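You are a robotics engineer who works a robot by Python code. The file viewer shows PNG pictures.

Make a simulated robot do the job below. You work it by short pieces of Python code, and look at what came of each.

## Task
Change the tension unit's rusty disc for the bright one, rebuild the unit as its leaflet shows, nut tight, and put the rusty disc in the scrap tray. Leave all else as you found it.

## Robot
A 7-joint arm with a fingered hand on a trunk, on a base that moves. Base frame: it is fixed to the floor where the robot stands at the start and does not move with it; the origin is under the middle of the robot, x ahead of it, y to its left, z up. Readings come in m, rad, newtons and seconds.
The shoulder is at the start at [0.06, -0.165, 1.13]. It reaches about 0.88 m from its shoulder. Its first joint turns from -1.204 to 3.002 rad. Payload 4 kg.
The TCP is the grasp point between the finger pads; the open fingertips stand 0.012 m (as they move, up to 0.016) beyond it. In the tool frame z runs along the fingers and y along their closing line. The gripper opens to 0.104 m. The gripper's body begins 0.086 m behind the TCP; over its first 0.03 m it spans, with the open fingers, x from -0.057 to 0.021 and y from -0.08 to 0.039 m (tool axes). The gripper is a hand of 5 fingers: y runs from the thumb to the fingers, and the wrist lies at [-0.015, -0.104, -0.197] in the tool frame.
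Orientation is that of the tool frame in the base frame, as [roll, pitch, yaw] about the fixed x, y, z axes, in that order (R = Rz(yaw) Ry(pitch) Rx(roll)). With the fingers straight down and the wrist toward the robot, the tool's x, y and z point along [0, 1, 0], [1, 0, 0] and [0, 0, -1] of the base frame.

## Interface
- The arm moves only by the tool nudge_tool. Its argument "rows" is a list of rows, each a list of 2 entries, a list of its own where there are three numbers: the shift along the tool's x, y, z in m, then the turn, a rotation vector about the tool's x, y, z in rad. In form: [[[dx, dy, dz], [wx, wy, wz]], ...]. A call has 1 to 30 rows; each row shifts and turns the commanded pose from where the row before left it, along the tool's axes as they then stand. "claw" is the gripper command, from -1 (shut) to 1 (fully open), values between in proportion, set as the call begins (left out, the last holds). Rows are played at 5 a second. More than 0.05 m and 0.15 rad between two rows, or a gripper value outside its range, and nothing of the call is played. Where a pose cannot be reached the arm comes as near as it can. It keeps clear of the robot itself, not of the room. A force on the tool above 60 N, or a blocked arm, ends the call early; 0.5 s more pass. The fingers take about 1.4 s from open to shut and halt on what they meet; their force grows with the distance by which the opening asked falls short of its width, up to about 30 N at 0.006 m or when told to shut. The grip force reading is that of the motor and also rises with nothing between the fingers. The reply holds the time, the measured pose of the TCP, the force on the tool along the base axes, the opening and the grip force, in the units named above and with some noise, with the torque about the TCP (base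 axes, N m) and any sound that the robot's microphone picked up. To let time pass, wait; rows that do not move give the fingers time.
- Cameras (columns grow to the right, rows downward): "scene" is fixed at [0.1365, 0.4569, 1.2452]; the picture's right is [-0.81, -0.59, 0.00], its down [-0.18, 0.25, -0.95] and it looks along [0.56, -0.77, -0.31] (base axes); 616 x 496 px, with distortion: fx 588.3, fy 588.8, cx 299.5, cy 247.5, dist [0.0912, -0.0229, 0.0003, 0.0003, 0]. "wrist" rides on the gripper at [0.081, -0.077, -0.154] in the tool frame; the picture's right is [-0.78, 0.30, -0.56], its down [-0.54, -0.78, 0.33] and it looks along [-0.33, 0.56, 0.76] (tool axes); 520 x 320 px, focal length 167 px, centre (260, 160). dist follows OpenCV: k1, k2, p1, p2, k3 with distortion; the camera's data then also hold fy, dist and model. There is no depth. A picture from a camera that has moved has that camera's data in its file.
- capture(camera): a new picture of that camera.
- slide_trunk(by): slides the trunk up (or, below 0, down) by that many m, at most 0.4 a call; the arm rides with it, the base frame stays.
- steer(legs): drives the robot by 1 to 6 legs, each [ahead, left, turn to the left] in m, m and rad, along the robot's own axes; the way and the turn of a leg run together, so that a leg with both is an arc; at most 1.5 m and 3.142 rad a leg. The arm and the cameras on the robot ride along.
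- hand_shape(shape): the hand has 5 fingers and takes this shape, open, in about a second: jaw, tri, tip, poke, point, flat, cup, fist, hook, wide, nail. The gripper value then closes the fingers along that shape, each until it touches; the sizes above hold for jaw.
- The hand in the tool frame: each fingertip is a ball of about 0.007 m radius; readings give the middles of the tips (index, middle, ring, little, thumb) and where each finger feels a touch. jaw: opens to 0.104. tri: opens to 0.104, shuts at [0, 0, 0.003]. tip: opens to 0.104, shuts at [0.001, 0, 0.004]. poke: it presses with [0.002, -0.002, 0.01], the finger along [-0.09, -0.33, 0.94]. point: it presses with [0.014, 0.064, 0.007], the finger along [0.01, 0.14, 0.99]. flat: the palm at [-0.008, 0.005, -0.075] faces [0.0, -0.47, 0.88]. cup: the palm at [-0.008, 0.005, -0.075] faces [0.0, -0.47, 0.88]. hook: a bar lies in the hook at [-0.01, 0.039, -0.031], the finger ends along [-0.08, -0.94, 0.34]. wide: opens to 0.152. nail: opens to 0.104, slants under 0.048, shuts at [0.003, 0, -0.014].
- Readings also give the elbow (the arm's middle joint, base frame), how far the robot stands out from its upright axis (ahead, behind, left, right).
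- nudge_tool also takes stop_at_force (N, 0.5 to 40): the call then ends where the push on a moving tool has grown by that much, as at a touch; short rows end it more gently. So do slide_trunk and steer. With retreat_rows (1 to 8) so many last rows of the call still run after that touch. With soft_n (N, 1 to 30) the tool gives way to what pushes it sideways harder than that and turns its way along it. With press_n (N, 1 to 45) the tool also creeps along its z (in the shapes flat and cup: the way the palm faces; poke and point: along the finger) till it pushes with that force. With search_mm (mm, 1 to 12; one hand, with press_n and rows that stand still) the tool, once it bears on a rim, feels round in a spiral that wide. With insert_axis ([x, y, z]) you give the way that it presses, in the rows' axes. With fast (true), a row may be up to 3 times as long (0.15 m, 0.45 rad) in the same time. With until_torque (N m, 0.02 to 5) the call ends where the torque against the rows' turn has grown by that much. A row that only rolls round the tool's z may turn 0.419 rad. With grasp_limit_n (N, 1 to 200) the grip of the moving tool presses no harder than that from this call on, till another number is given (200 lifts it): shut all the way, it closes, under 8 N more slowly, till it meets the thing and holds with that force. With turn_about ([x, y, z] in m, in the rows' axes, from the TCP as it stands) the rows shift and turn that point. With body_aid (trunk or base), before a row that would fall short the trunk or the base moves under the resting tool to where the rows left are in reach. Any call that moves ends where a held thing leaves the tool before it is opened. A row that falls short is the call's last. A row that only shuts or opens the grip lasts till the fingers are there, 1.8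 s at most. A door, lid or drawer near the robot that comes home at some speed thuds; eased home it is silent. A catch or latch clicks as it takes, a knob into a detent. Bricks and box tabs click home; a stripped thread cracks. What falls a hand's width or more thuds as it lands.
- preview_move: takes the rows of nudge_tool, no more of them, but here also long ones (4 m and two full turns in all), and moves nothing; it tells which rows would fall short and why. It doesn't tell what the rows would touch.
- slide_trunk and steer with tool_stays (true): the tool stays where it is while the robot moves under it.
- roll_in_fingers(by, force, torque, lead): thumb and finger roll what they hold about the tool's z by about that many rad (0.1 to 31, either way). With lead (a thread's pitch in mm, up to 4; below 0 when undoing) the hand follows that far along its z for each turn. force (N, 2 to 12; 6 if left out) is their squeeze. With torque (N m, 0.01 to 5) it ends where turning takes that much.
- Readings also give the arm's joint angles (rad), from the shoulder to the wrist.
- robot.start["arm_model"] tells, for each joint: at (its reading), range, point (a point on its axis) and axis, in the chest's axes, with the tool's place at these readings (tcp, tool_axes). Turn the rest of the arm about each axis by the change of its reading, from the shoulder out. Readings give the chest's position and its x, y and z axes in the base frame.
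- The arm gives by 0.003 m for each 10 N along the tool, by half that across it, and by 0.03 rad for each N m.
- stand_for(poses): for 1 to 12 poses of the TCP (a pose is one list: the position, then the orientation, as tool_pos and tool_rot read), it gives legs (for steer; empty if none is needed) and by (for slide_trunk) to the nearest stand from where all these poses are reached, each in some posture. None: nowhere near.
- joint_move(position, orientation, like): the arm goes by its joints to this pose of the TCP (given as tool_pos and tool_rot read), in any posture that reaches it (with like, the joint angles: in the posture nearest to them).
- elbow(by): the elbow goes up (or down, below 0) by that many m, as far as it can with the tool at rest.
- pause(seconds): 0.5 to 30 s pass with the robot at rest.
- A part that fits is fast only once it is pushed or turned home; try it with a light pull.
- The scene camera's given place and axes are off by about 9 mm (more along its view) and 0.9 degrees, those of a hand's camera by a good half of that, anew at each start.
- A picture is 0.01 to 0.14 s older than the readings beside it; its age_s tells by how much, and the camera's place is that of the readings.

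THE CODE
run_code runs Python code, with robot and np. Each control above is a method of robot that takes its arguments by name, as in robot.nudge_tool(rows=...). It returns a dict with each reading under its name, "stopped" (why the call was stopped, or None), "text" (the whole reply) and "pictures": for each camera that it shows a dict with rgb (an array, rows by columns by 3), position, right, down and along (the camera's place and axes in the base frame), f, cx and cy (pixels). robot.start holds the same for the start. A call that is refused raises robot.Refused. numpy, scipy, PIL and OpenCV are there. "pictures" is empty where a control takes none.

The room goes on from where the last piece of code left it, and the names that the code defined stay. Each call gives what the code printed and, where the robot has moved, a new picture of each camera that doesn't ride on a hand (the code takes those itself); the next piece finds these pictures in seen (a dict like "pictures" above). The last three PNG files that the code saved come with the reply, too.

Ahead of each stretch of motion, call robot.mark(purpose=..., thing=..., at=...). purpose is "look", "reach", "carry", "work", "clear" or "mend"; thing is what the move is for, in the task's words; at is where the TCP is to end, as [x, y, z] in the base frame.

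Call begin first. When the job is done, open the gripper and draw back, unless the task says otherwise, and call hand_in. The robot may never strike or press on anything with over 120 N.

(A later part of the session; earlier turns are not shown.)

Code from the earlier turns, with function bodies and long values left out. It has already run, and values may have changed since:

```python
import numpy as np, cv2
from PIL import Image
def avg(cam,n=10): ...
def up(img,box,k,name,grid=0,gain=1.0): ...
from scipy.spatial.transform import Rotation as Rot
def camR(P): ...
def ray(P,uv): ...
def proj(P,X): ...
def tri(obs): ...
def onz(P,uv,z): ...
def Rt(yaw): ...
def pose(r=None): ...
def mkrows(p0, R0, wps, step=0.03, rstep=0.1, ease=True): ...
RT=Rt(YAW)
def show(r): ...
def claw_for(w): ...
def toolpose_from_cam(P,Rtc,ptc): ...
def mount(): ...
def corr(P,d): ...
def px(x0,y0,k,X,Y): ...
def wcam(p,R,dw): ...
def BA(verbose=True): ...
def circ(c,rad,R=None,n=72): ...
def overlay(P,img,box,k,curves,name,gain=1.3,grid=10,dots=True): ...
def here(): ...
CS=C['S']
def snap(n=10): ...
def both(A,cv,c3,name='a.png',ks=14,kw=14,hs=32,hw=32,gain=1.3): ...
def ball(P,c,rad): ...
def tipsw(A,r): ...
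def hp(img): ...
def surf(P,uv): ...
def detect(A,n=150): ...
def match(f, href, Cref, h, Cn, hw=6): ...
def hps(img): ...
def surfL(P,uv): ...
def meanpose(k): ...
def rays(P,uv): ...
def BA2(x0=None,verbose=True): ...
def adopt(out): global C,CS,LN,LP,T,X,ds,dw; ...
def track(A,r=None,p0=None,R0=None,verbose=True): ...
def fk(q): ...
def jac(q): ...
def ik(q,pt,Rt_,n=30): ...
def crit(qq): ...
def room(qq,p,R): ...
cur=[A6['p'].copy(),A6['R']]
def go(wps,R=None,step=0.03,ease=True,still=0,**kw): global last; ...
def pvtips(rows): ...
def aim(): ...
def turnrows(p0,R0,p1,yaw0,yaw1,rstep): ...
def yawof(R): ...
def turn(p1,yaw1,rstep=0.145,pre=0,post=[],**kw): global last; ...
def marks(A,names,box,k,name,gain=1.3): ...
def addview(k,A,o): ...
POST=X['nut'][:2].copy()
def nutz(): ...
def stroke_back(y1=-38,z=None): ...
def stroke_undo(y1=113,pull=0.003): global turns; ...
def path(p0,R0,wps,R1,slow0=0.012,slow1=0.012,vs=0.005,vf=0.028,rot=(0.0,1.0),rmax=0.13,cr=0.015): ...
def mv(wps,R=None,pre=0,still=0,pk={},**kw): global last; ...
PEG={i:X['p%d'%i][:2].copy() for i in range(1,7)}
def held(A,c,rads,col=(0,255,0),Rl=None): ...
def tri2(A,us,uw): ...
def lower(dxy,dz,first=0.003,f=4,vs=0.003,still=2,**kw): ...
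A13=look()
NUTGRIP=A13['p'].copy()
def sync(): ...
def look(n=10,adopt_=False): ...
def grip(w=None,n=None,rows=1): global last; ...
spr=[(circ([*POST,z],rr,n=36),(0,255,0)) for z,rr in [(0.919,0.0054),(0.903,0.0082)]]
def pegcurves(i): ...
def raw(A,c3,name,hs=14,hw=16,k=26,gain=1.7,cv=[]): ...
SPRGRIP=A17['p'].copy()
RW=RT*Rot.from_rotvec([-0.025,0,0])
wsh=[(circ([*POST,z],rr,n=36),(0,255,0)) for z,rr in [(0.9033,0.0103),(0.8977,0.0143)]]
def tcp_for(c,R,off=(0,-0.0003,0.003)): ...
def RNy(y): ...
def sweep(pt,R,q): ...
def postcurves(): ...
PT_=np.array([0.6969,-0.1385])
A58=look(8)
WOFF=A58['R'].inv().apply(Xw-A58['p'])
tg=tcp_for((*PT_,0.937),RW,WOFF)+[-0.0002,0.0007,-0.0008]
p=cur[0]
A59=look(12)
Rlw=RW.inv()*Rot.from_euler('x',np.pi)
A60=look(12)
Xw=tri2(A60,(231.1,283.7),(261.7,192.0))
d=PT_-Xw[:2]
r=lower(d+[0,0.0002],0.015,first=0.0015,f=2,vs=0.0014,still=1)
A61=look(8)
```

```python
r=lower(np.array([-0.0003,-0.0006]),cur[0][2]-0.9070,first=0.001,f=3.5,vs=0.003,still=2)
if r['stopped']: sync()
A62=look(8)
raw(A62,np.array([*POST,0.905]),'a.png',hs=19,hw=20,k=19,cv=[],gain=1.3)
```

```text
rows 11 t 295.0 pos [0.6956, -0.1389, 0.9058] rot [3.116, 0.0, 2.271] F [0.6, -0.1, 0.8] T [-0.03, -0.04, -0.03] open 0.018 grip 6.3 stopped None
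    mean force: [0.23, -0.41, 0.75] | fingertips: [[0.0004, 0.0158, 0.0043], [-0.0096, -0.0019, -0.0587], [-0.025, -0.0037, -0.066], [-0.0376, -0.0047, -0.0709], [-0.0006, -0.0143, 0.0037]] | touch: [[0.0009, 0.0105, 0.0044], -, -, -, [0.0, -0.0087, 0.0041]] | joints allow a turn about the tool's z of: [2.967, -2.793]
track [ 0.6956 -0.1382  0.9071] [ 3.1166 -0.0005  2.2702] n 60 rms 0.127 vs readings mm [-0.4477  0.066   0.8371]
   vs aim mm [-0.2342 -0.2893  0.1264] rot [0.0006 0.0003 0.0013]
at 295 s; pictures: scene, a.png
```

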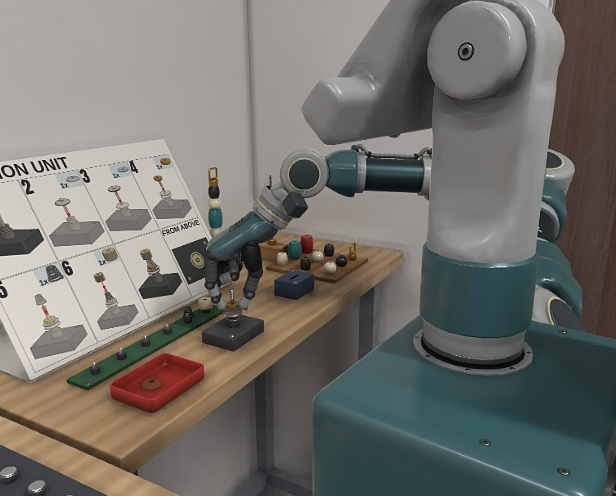

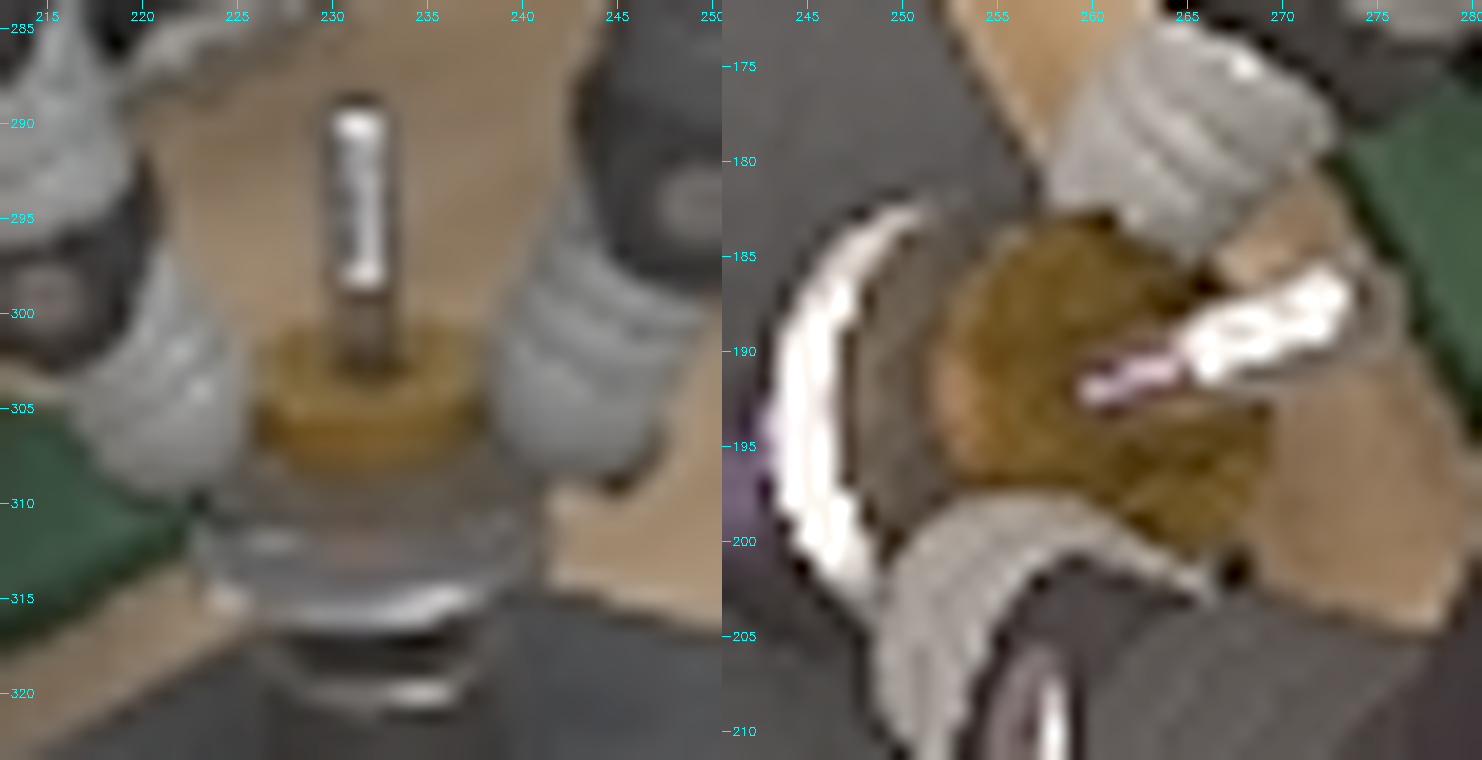

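```python
robot.mark(purpose='clear',thing='brass washer of the tension unit',at=cur[0].tolist())
grip(0.030)
SP=PEG[5]+[-0.0004,-0.0006]
want=tcp_for((*SP,0.8728),RW,(0,-0.0007,0.003)); print(want,SPRGRIP)
tg=want+[0.0,0.0005,-0.0005]
robot.mark(purpose='reach',thing='spring of the tension unit',at=want.tolist())
p=cur[0]
r=mv([(p[0],p[1],0.962),(tg[0],tg[1],0.945),tg],R=RW,pk=dict(slow0=0.012,slow1=0.014,vs=0.007,cr=0.012),still=2)
A63=look(10); print('off mm',(A63['p']-want)*1000)
tp=tipsw(A63,r); print(tp[0],tp[4])
raw(A63,np.array([*PEG[5],0.873]),'a.png',hs=24,hw=24,k=15,gain=1.5,cv=[(circ([*SP,0.8795],0.0052,n=24),(0,255,0)),(circ([*SP,0.865],0.008,n=30),(0,255,0)),(np.array([tp[0],tp[4]]),(255,0,0))])
overlay(CS,A63['S'],(212,282,254,332),18,wsh,'b.png',1.4,5)
```

```text
t 296.5 pos [0.6957, -0.1389, 0.9056] rot [3.116, 0.0, 2.271] F [-0.1, 0.4, -0.4] T [0.01, 0.02, -0.01] open 0.0303 grip 0.1 stopped None
    mean force: [0.18, -0.07, 0.39] | fingertips: [[0.0001, 0.0222, 0.0041], [-0.0091, -0.0027, -0.0513], [-0.0252, -0.0074, -0.0597], [-0.0356, -0.0075, -0.0636], [0.0006, -0.0218, 0.0031]] | joints allow a turn about the tool's z of: [2.967, -2.793]
[ 0.7861 -0.1292  0.8758] [ 0.787  -0.1296  0.8769]
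rows 14 t 299.5 pos [0.7865, -0.129, 0.8753] rot [3.116, 0.001, 2.271] F [0.1, 0.2, -0.2] T [0.0, -0.01, 0.0] open 0.0309 grip 0.0 stopped None
    mean force: [-0.02, -0.18, -0.34] | fingertips: [[0.0001, 0.0222, 0.0041], [-0.0084, -0.0042, -0.0465], [-0.0253, -0.0064, -0.0546], [-0.0364, -0.0084, -0.062], [-0.0005, -0.0229, 0.0034]] | joints allow a turn about the tool's z of: [2.269, -1.396]
track [ 0.7856 -0.1286  0.8749] [ 3.1171 -0.0002  2.2703] n 27 rms 0.199 vs readings mm [-1.124   0.003   0.1034]
   vs aim mm [-0.499   0.1349 -0.454 ] rot [-0.0002  0.0005  0.0014]
off mm [-0.499   0.6349 -0.954 ]
[ 0.8026 -0.1141  0.8713] [ 0.7685 -0.1436  0.8709]
at 300 s; pictures: scene, a.png, b.png
```

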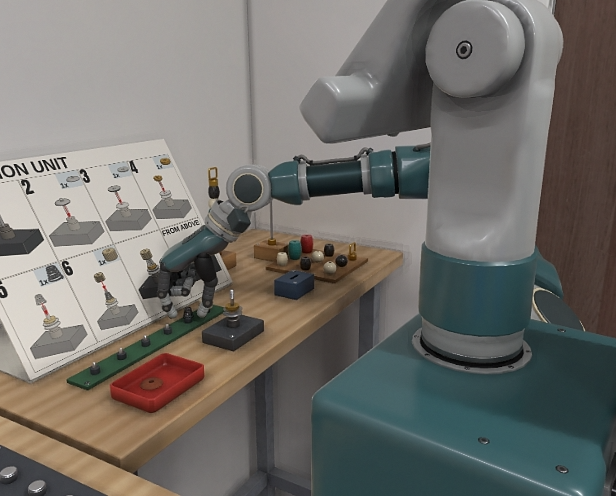

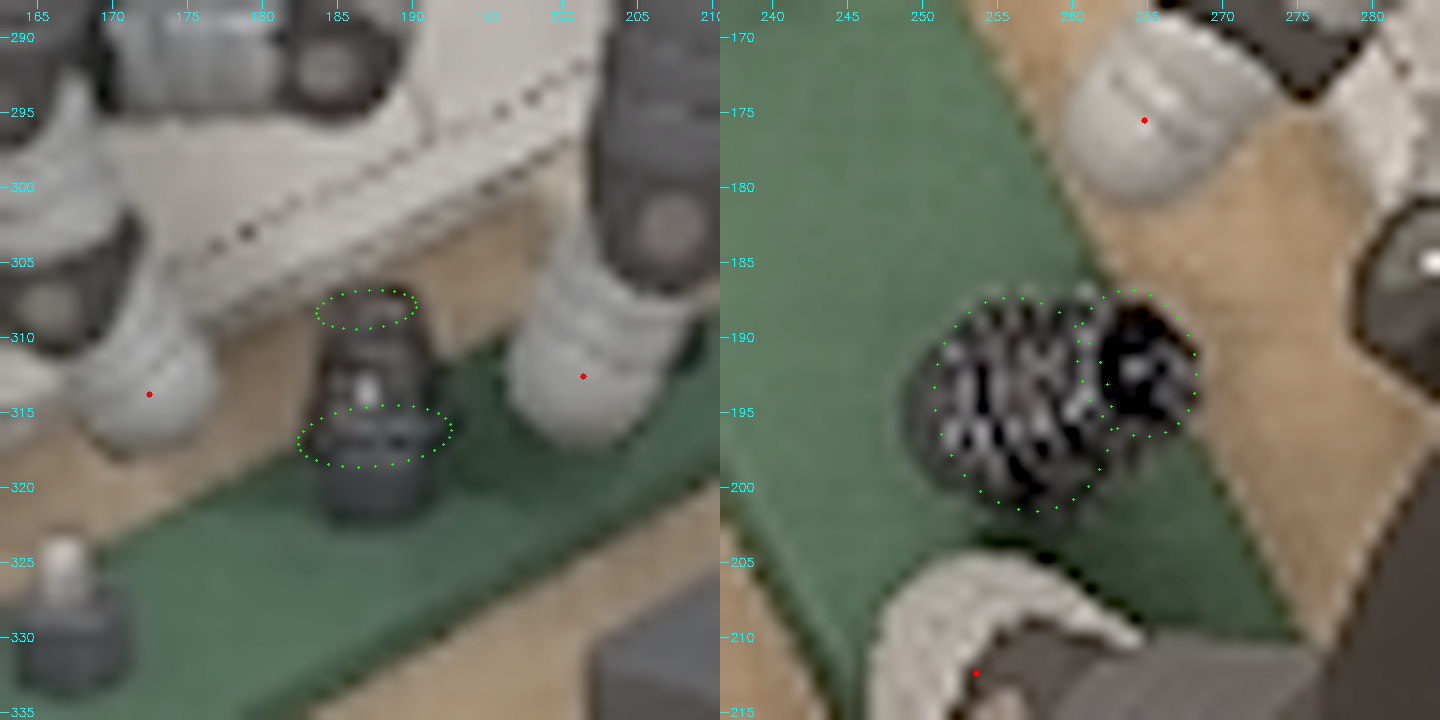

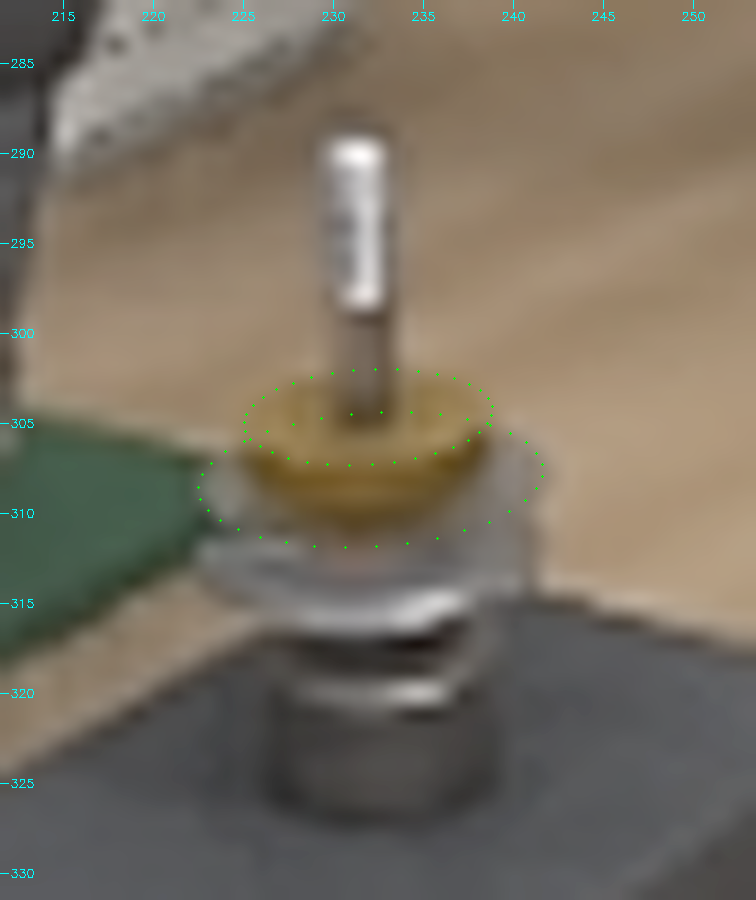

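```python
r=mv([cur[0]+[0.0005,-0.0007,0.0015]],R=RW,still=7,claw=-1,grasp_limit_n=6)
A64=look(8); print('off mm',(A64['p']-want)*1000)
raw(A64,np.array([*PEG[5],0.873]),'a.png',hs=18,hw=18,k=20,gain=1.5,cv=[(circ([*SP,0.8795],0.0052,n=24),(0,255,0)),(circ([*SP,0.865],0.008,n=30),(0,255,0))])
```

```text
rows 8 t 301.5 pos [0.7868, -0.1294, 0.8754] rot [3.114, 0.001, 2.271] F [2.7, 0.9, 1.2] T [0.04, -0.01, 0.0] open 0.0089 grip 5.5 stopped None
    mean force: [1.28, 0.75, 0.62] | fingertips: [[0.0011, 0.0109, 0.0047], [-0.0081, -0.003, -0.0539], [-0.0247, -0.0067, -0.0618], [-0.0361, -0.0077, -0.0683], [0.0, -0.0135, 0.0024]] | touch: [[0.0012, 0.0065, 0.006], -, -, -, [0.0003, -0.0086, 0.0045]] | joints allow a turn about the tool's z of: [2.269, -1.396]
track [ 0.7866 -0.1296  0.8769] [3.1147 0.     2.271 ] n 29 rms 0.199 vs readings mm [ 0.0626 -1.1232  0.9716]
   vs aim mm [ 0.0126 -0.2043  0.0882] rot [ 0.0012 -0.0015  0.0021]
off mm [ 0.5126 -0.4043  1.0882]
at 302 s; pictures: scene, a.png
```

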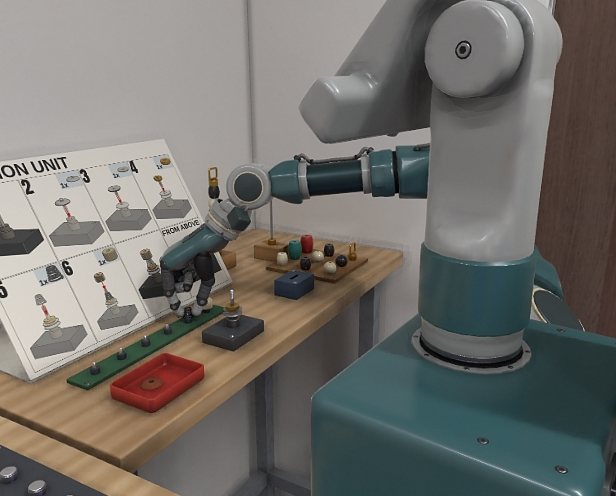

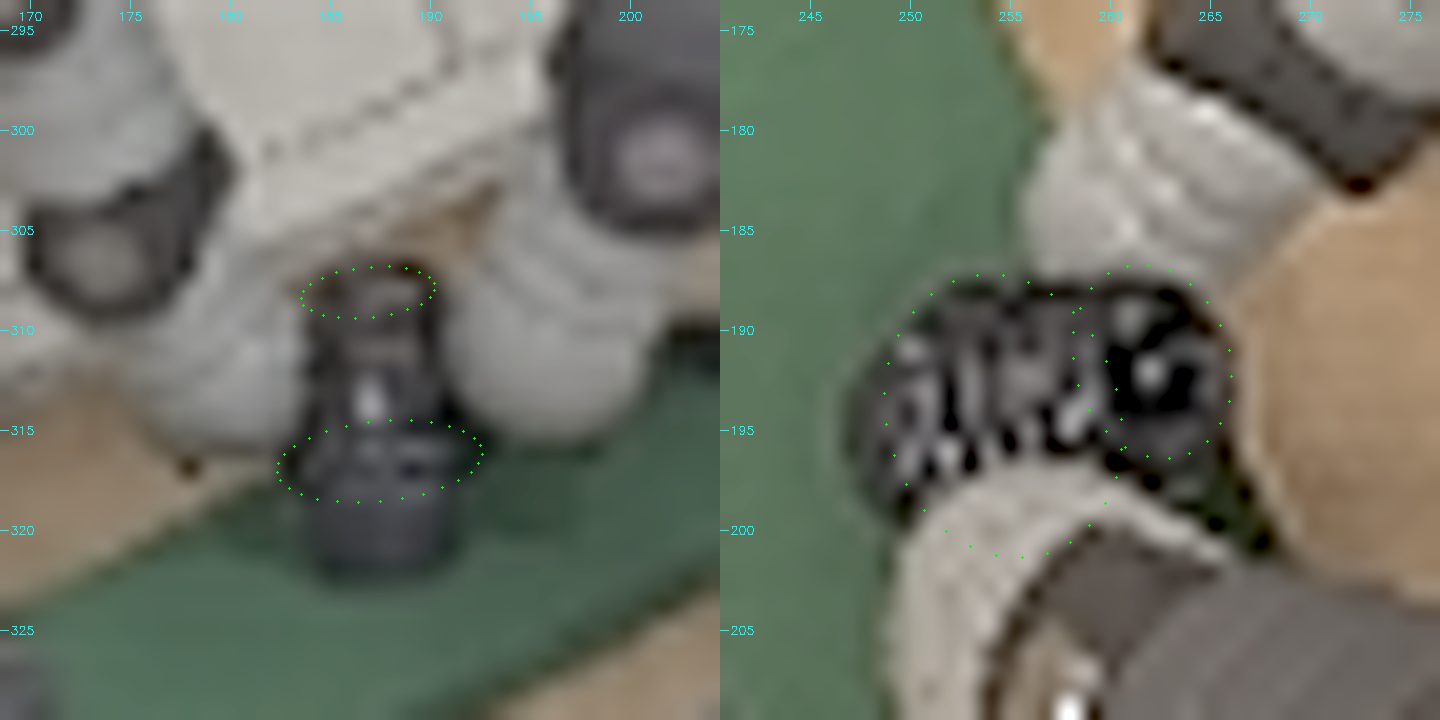

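```python
SOFF=np.array([0.0,-0.0013,0.0122])
tg=tcp_for((*PT_,0.9322),RW,SOFF)+[0.0003,0.0006,-0.0006]; print(tg)
robot.mark(purpose='carry',thing='spring of the tension unit',at=[tg[0],tg[1],0.9155])
p=cur[0]
r=mv([(p[0],p[1],0.925),(0.745,-0.133,0.965),(tg[0],tg[1],0.968),tg],R=RW,pk=dict(slow0=0.009,slow1=0.006,vs=0.005,vf=0.026,cr=0.015),still=2)
A65=look(12)
raw(A65,np.array([*POST,0.935]),'a.png',hs=16,hw=18,k=22,cv=postcurves()[:1]+held(A65,SOFF,[(0,0.008),(-0.015,0.0052)],Rl=Rlw),gain=1.5)
raw(A65,np.array([*POST,0.935]),'b.png',hs=16,hw=18,k=22,cv=[],gain=1.5)
```

```text
[ 0.698  -0.1373  0.9438]
rows 14 t 304.4 pos [0.6972, -0.1376, 0.9433] rot [3.114, 0.0, 2.271] F [-0.1, 0.1, 0.8] T [-0.03, 0.01, 0.04] open 0.0074 grip 5.9 stopped None
    mean force: [-0.26, 0.45, 0.2] | fingertips: [[0.0006, 0.0087, 0.0042], [-0.0085, -0.0016, -0.0596], [-0.0247, -0.0043, -0.0655], [-0.0364, -0.0048, -0.0706], [0.001, -0.0126, 0.0017]] | touch: [[0.0013, 0.0045, 0.0051], -, -, -, [0.0008, -0.0087, 0.0035]] | joints allow a turn about the tool's z of: [2.618, -2.269]
track [ 0.6978 -0.1378  0.9432] [ 3.1159 -0.0002  2.2707] n 58 rms 0.093 vs readings mm [-0.0516 -0.3693  0.0633]
   vs aim mm [-0.1648 -0.5356 -0.6665] rot [ 0.0006 -0.0004  0.0018]
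at 304 s; pictures: scene, a.png, b.png
```

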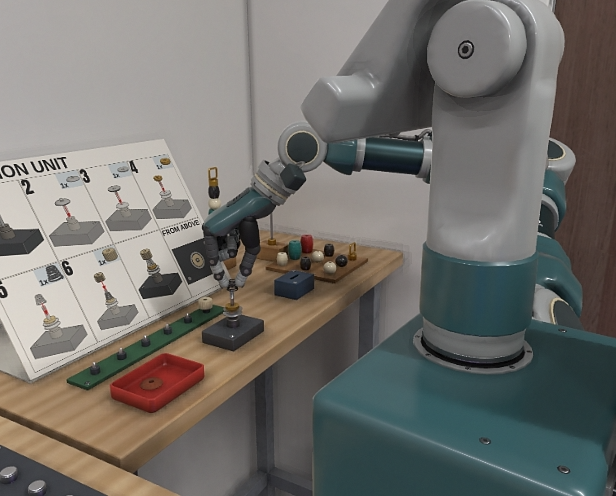

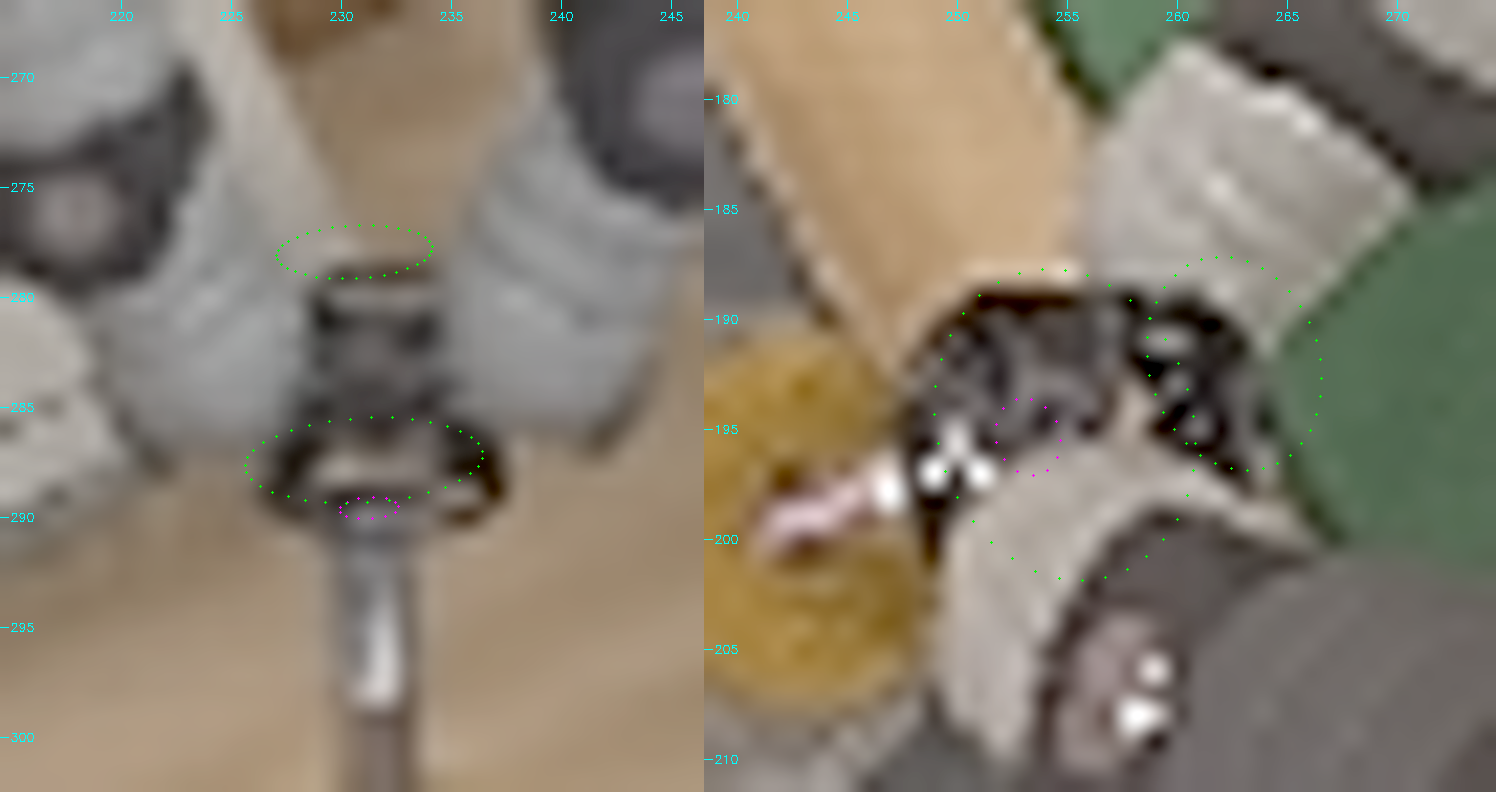

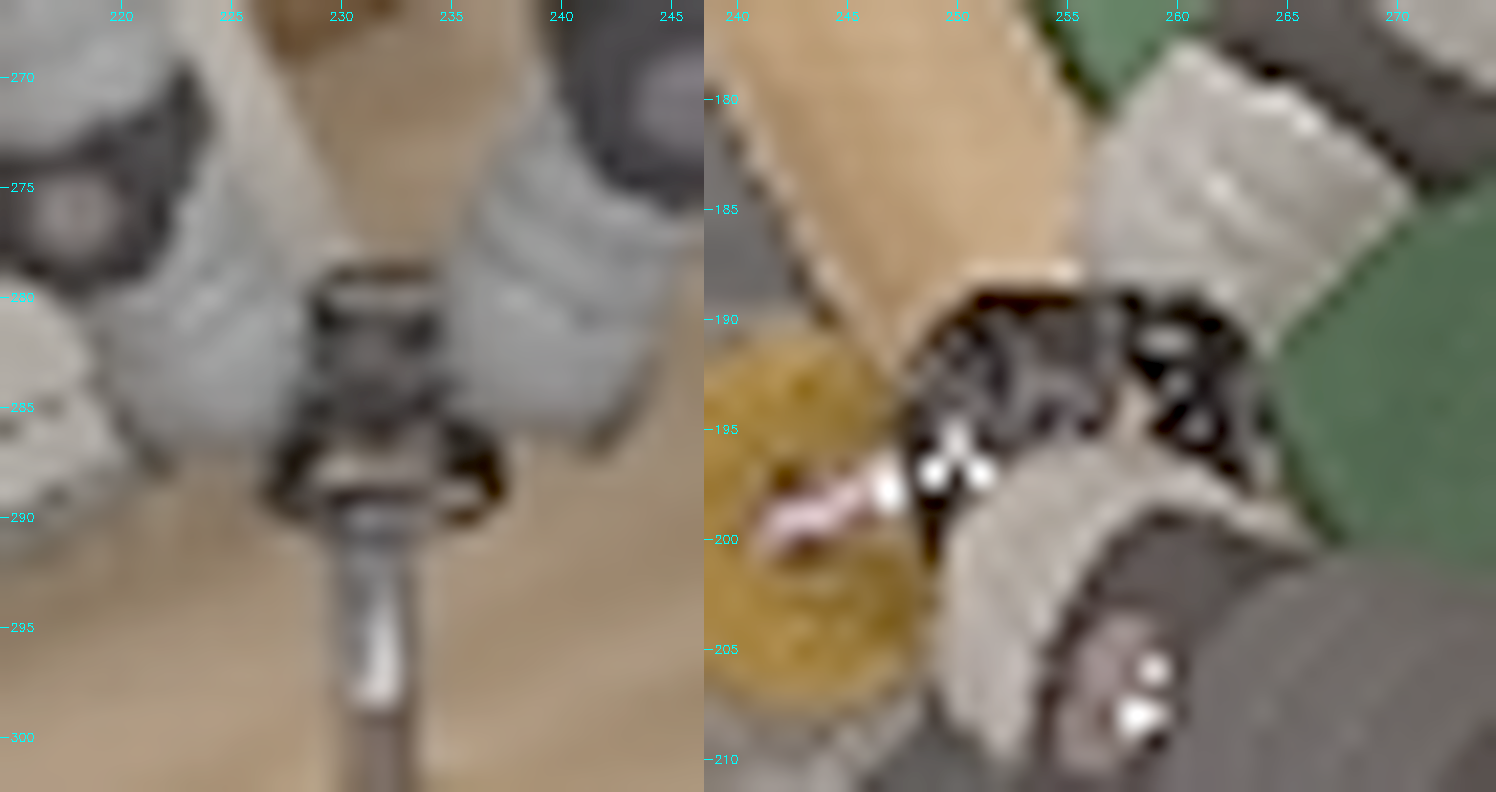

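```python
Xt=tri2(A65,(231.6,279.9),(260.0,193.3)); Xb=tri2(A65,(232.0,288.7),(253.0,195.5))
print((PT_-Xt[:2])*1000,(PT_-Xb[:2])*1000)
Rs,_=Rot.align_vectors([Xt-Xb],[[0,0,1]])
raw(A65,np.array([*POST,0.935]),'a.png',hs=16,hw=18,k=22,cv=[(circ(Xt,0.0052,Rs,36),(0,255,0)),(circ(Xb,0.0079,Rs,36),(0,255,0))]+postcurves()[:1],gain=1.5)
```

```text
point [ 0.6953 -0.1386  0.9431] miss [0.0001, 0.0001] in tool mm [ 1.0141 -2.4384 -0.0083]
point [ 0.6951 -0.1383  0.9293] miss [0.0, 0.0] in tool mm [ 1.2984 -2.7248 13.7905]
[1.6208 0.0908] [ 1.7532 -0.1728]
at 304 s; pictures: a.png
```

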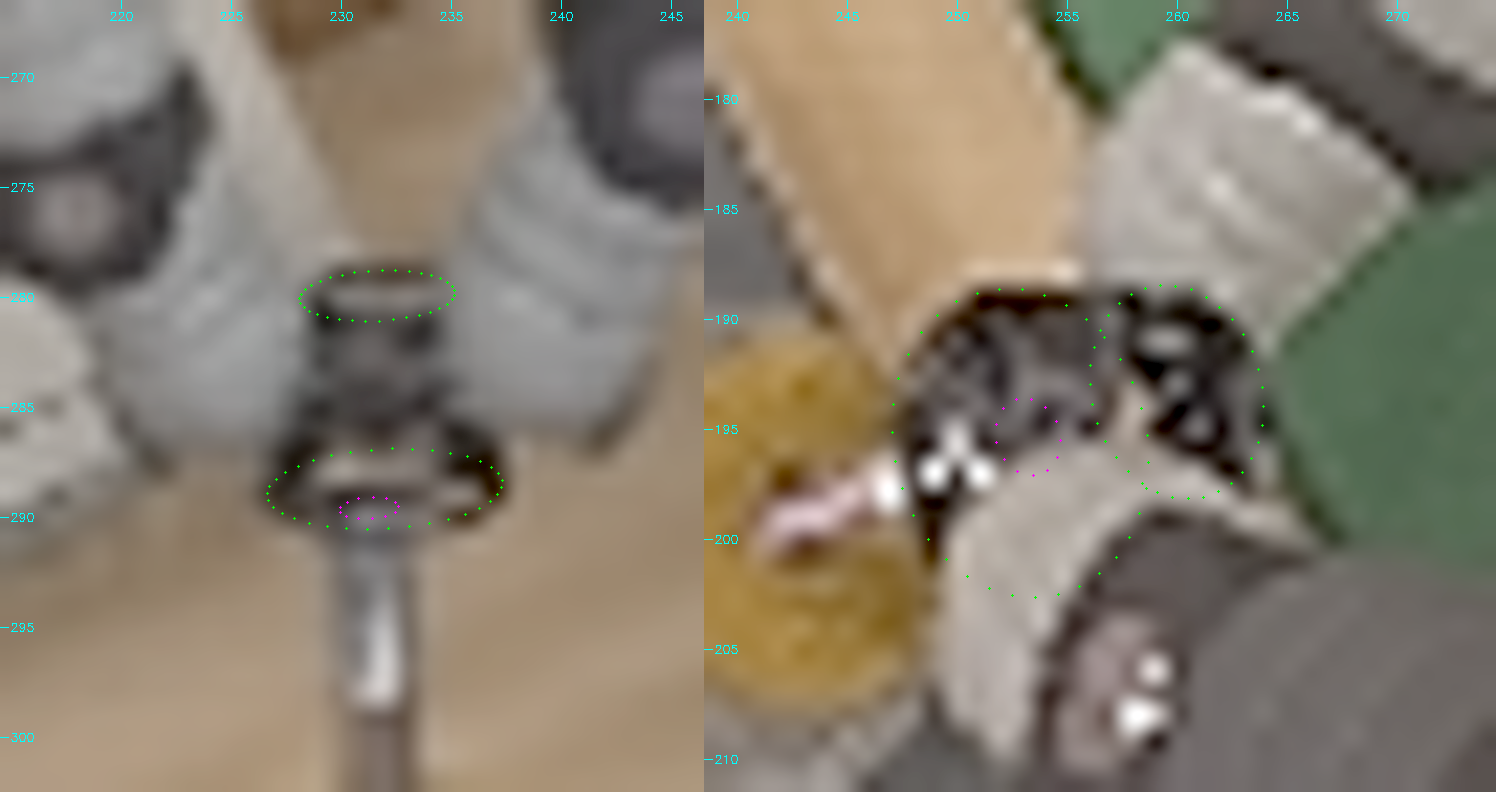

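```python
r=lower(np.array([0.0015,0.0]),0.0255,first=0.0001,f=3,vs=0.002,still=1)
if r['stopped']: sync()
A66=look(8)
raw(A66,np.array([*POST,0.914]),'a.png',hs=18,hw=20,k=19,cv=spr,gain=1.5)
```

```text
rows 15 t 307.7 pos [0.6999, -0.1386, 0.9188] rot [3.114, -0.001, 2.271] F [-0.3, 1.0, 0.6] T [0.0, 0.01, -0.01] open 0.0074 grip 6.0 stopped None
    fingertips: [[0.0006, 0.0087, 0.0042], [-0.0085, -0.0016, -0.0596], [-0.0247, -0.0043, -0.0655], [-0.0364, -0.0048, -0.0706], [0.001, -0.0126, 0.0017]] | touch: [[0.0008, 0.0039, 0.0052], -, -, -, [0.0008, -0.0086, 0.0025]] | joints allow a turn about the tool's z of: [2.793, -2.443]
track [ 0.6999 -0.138   0.9185] [ 3.1165 -0.0012  2.2706] n 59 rms 0.124 vs readings mm [-0.4982 -0.5218  0.1742]
   vs aim mm [ 0.3925 -0.726   0.1683] rot [0.001  0.0007 0.0017]
at 308 s; pictures: scene, a.png
```

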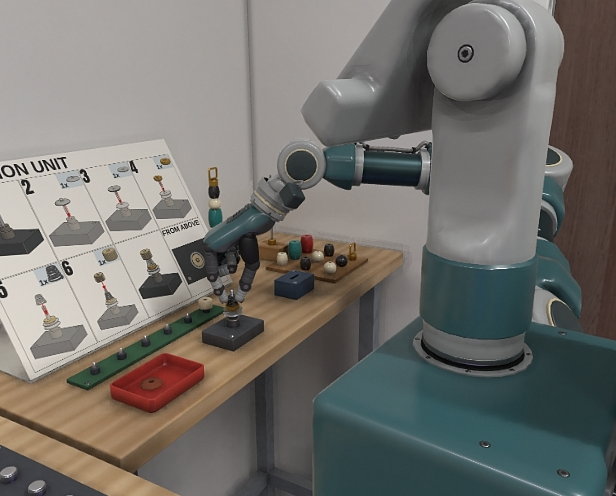

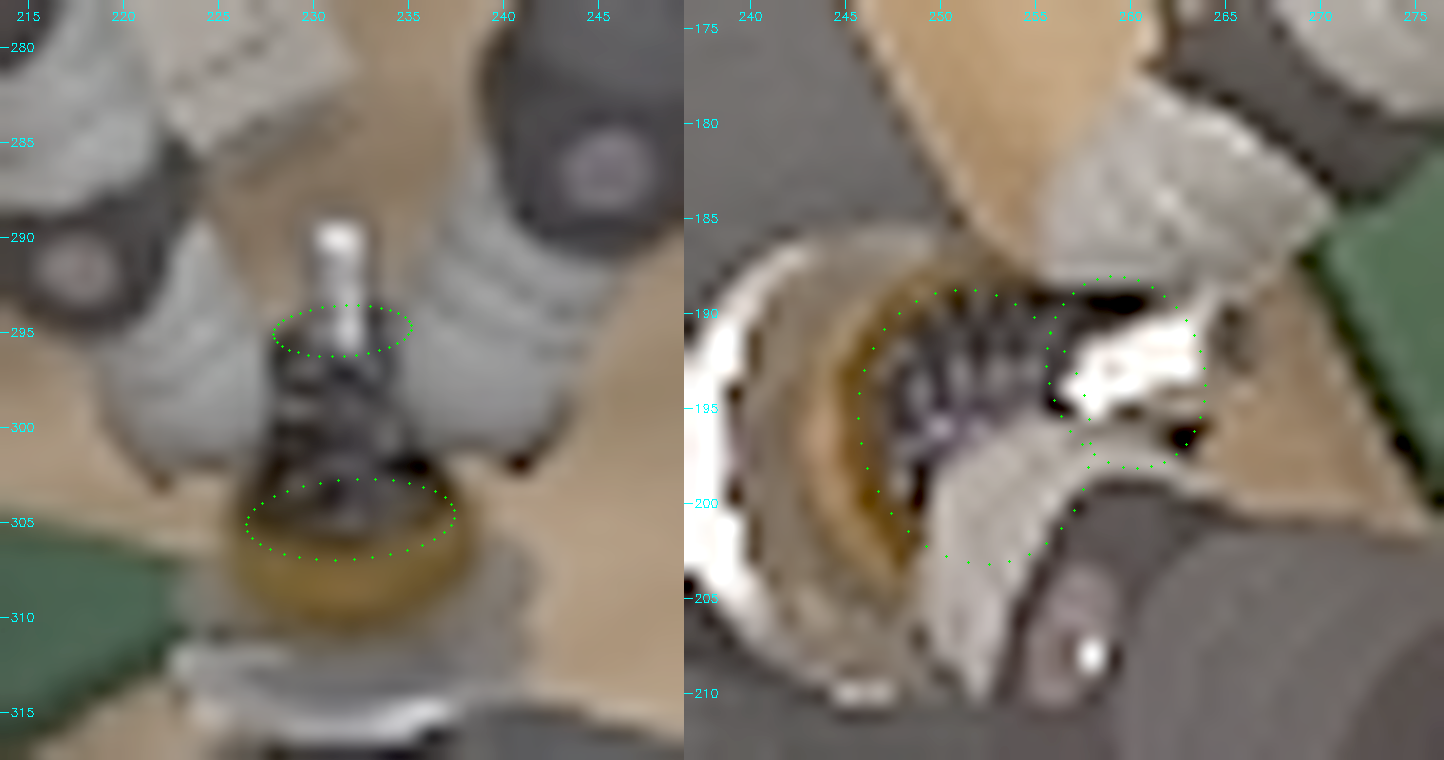

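```python
robot.mark(purpose='clear',thing='spring of the tension unit',at=cur[0].tolist())
grip(0.034)
NP=PEG[6]+[0.0002,0.0003]
want=tcp_for((*NP,0.8717),RT,(0,-0.0010,0.003)); print(want,NUTGRIP)
tg=want+[0.0003,0.0,0.0003]
robot.mark(purpose='reach',thing='nut of the tension unit',at=want.tolist())
p=cur[0]
r=mv([(p[0],p[1],0.962),(tg[0],tg[1],0.945),tg],R=RT,pk=dict(slow0=0.012,slow1=0.016,vs=0.007,cr=0.012),still=2)
A67=look(10); print('off mm',(A67['p']-want)*1000)
tp=tipsw(A67,r); print(tp[0],tp[4])
raw(A67,np.array([*PEG[6],0.873]),'a.png',hs=25,hw=25,k=14,gain=1.3,cv=[(circ([*NP,0.8787],0.0105,n=36),(0,255,0)),(circ([*NP,0.8787],0.003,n=16),(0,255,0)),(np.array([tp[0],tp[4]]),(255,0,0))])
a=overlay(CS,A67['S'],(212,282,254,332),16,[],None,1.4,5); b=overlay(CS,A13['S'],(212,282,254,332),16,[],None,1.4,5)
Image.fromarray(np.hstack([a,b])).save('b.png')
v=proj(A67['CW'],np.array([*POST,0.905]))[0].round().astype(int)
up(A67['W'],(v[0]-38,v[1]-38,v[0]+38,v[1]+38),11,'c.png',10,1.3)
```

```text
t 309.4 pos [0.7001, -0.1385, 0.9186] rot [3.114, -0.001, 2.271] F [0.7, -0.1, 1.0] T [0.02, 0.03, 0.02] open 0.0314 grip 0.1 stopped None
    mean force: [-0.07, 0.15, 0.29] | fingertips: [[0.0002, 0.0244, 0.0038], [-0.0086, -0.0047, -0.0487], [-0.0251, -0.0064, -0.0551], [-0.0359, -0.0085, -0.0621], [0.0003, -0.0244, 0.0033]] | joints allow a turn about the tool's z of: [2.793, -2.443]
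[ 0.7911 -0.1737  0.8747] [ 0.7917 -0.1735  0.8743]
rows 15 t 312.5 pos [0.7904, -0.1752, 0.8741] rot [-3.139, 0.001, 2.272] F [-0.8, -0.3, -1.0] T [0.0, 0.01, -0.01] open 0.0317 grip 0.0 stopped None
    mean force: [0.33, -0.5, -0.22] | fingertips: [[0.0003, 0.026, 0.0035], [-0.0092, -0.0042, -0.0483], [-0.0251, -0.0064, -0.0551], [-0.0359, -0.0085, -0.0621], [0.0003, -0.0244, 0.0033]] | joints allow a turn about the tool's z of: [2.443, -1.396]
track [ 0.7915 -0.1742  0.8738] [-3.1396  0.0004  2.2725] n 16 rms 0.2 vs readings mm [-0.3945  0.0744  0.0742]
   vs aim mm [ 0.1243 -0.5865 -1.2159] rot [-0.0016  0.0013  0.0036]
off mm [ 0.4243 -0.5865 -0.9159]
[ 0.8112 -0.1572  0.8702] [ 0.7727 -0.1898  0.8705]
at 313 s; pictures: scene, a.png, b.png, c.png
```

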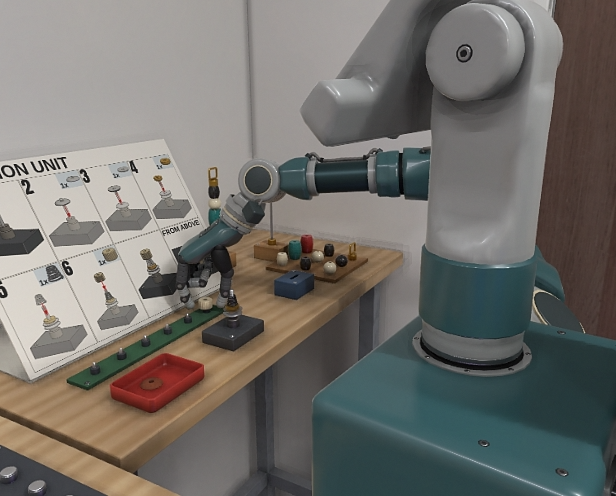

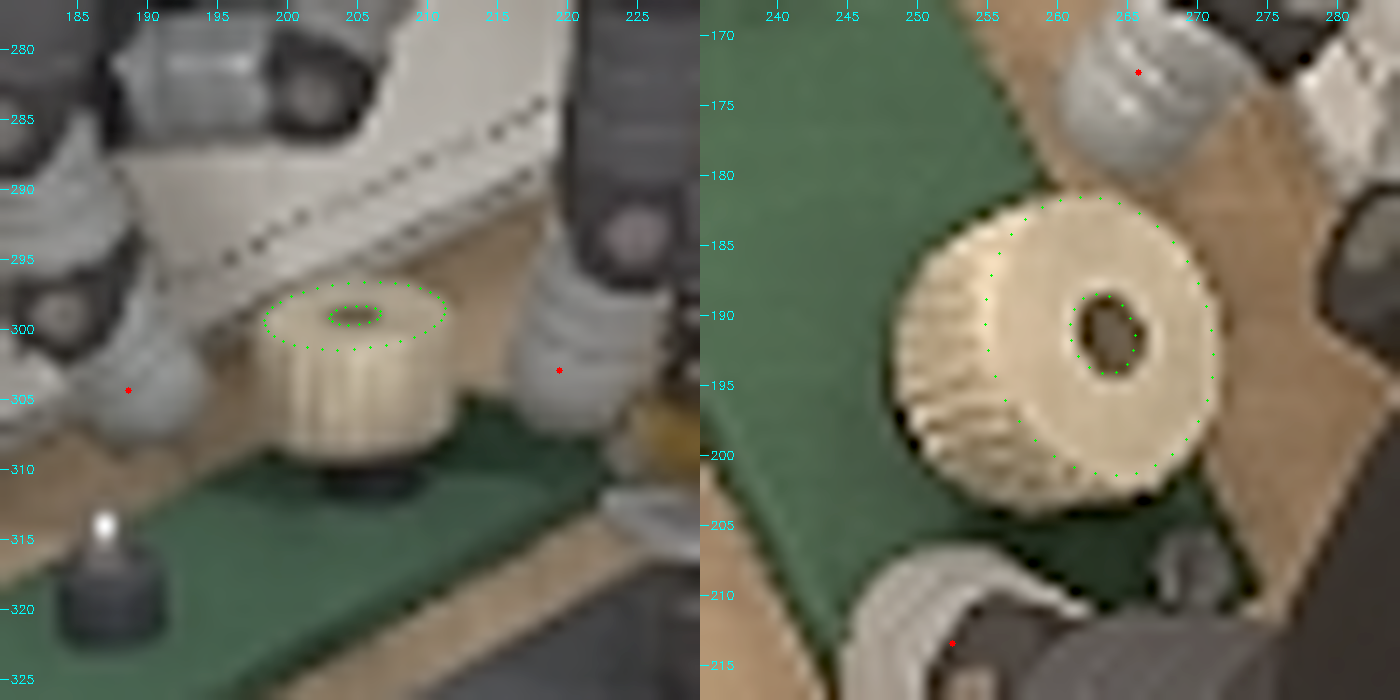

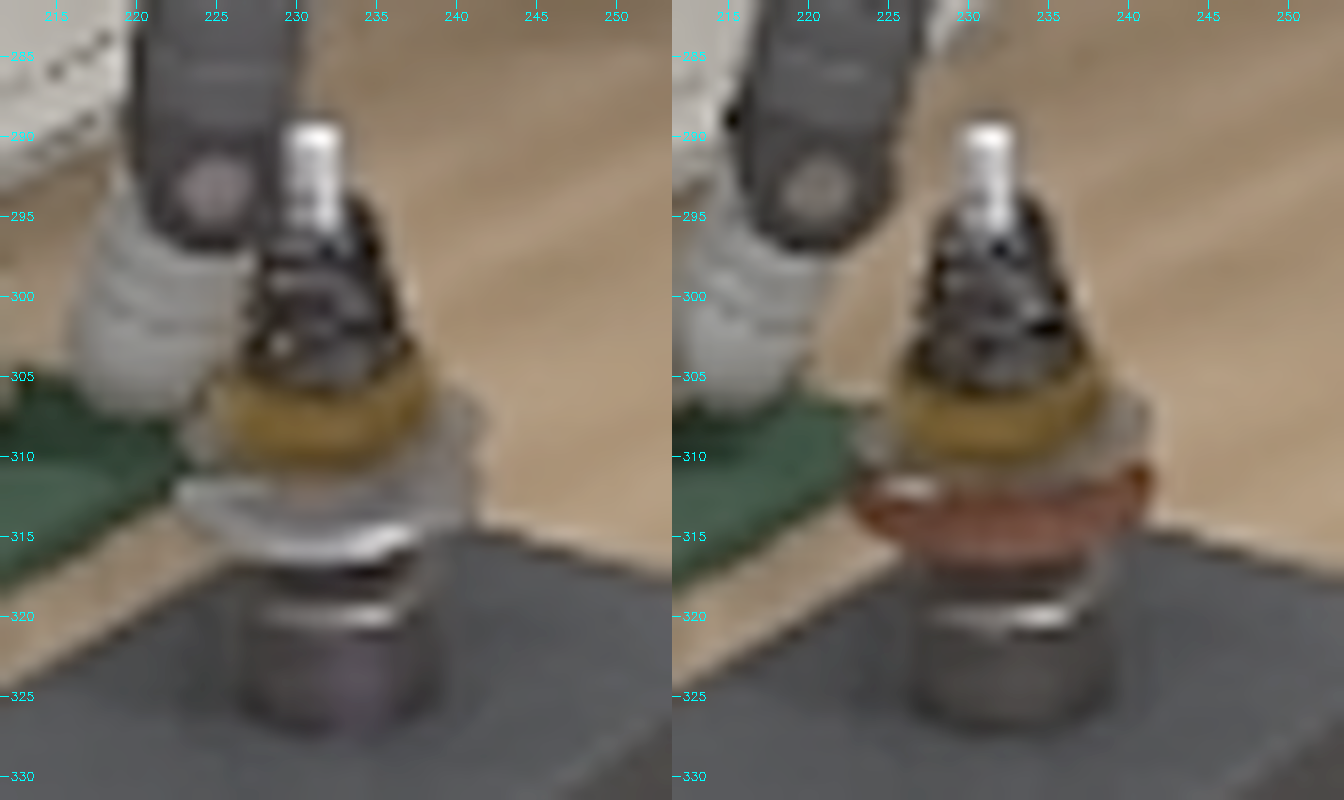

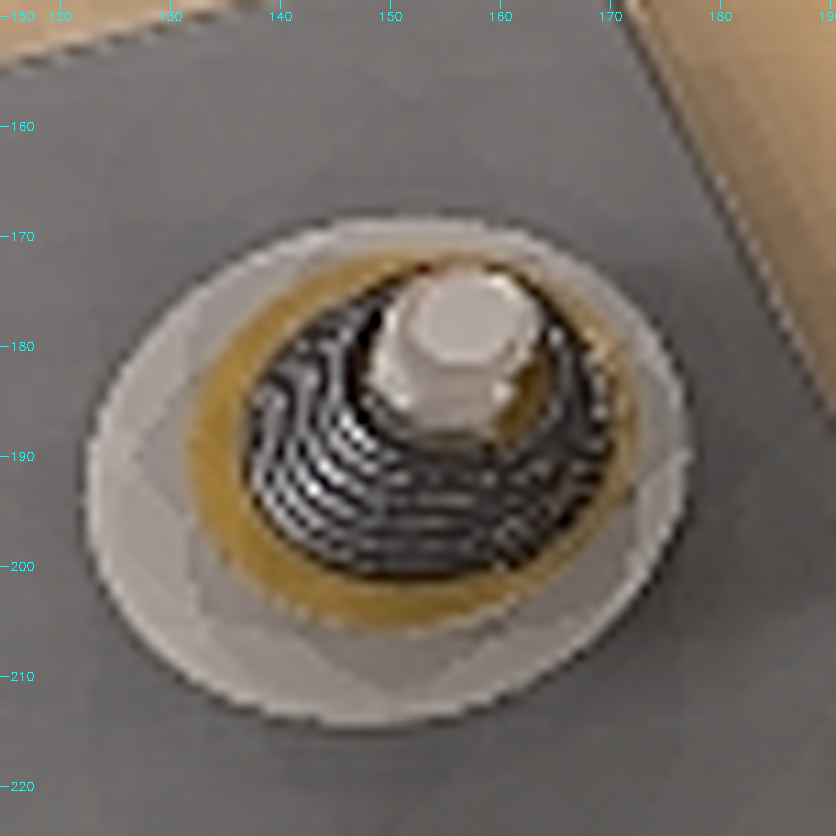

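```python
r=mv([cur[0]+[-0.0001,0.0002,0.001]],R=RT,still=3,claw=-1,grasp_limit_n=12)
A68=look(8); print('off mm',(A68['p']-want)*1000)
raw(A68,np.array([*PEG[6],0.873]),'b.png',hs=20,hw=20,k=17,gain=1.3,cv=[(circ([*NP,0.8787],0.0105,n=36),(0,255,0))])
assert r['opening']>0.014 and r['grasp_force']>9
NUOFF=np.array([0,-0.0012,-0.004])
tg=tcp_for((*PT_,0.9460),RT,NUOFF)+[0.0,0.0005,0.0]; print(tg)
robot.mark(purpose='carry',thing='nut of the tension unit',at=[tg[0],tg[1],0.934])
p=cur[0]
r=mv([(p[0],p[1],0.925),(0.745,-0.157,0.963),(tg[0],tg[1],0.966),tg],R=RT,pk=dict(slow0=0.009,slow1=0.006,vs=0.005,vf=0.026,cr=0.015),still=2)
A69=look(12)
raw(A69,np.array([*POST,0.937]),'a.png',hs=16,hw=18,k=22,cv=postcurves()[:1]+held(A69,NUOFF,[(0,0.0105),(0,0.003),(0.014,0.0112)]),gain=1.3)
```

```text
rows 4 t 313.8 pos [0.7927, -0.1746, 0.8748] rot [-3.139, 0.001, 2.272] F [-0.5, -0.9, 0.3] T [0.0, 0.02, -0.01] open 0.0153 grip 11.9 stopped None
    mean force: [-0.02, -0.27, 0.11] | fingertips: [[0.0012, 0.0142, 0.0045], [-0.009, -0.0025, -0.0511], [-0.0251, -0.0064, -0.06], [-0.0355, -0.0081, -0.0656], [-0.0001, -0.0167, 0.0031]] | touch: [[0.002, 0.0096, 0.0038], -, -, -, [0.0001, -0.0119, 0.0031]] | joints allow a turn about the tool's z of: [2.443, -1.396]
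track [ 0.7914 -0.1732  0.875 ] [-3.1384  0.0001  2.2721] n 16 rms 0.217 vs readings mm [-1.3674  0.8765  1.0145]
   vs aim mm [ 0.1297  0.2859 -0.9799] rot [-0.0021  0.0024  0.0032]
off mm [0.3297 0.4859 0.3201]
[ 0.6978 -0.1372  0.942 ]
rows 14 t 316.7 pos [0.6967, -0.139, 0.9402] rot [-3.139, 0.001, 2.272] F [-0.4, -0.5, 0.7] T [0.01, -0.01, -0.01] open 0.0156 grip 12.0 stopped None
    mean force: [-0.01, -0.24, -0.15] | fingertips: [[0.0013, 0.0142, 0.0039], [-0.0092, -0.0018, -0.0592], [-0.0258, -0.0053, -0.0658], [-0.0375, -0.0057, -0.0701], [0.0013, -0.0165, 0.0029]] | touch: [[0.0009, 0.0099, 0.0038], -, -, -, [0.0021, -0.012, 0.0029]] | joints allow a turn about the tool's z of: [2.618, -2.269]
track [ 0.6983 -0.1377  0.9407] [-3.1385  0.0007  2.2718] n 57 rms 0.105 vs readings mm [1.1013 0.0554 0.2449]
   vs aim mm [ 0.485  -0.4373 -1.2916] rot [-0.0025  0.0019  0.0028]
at 317 s; pictures: scene, b.png, a.png
```

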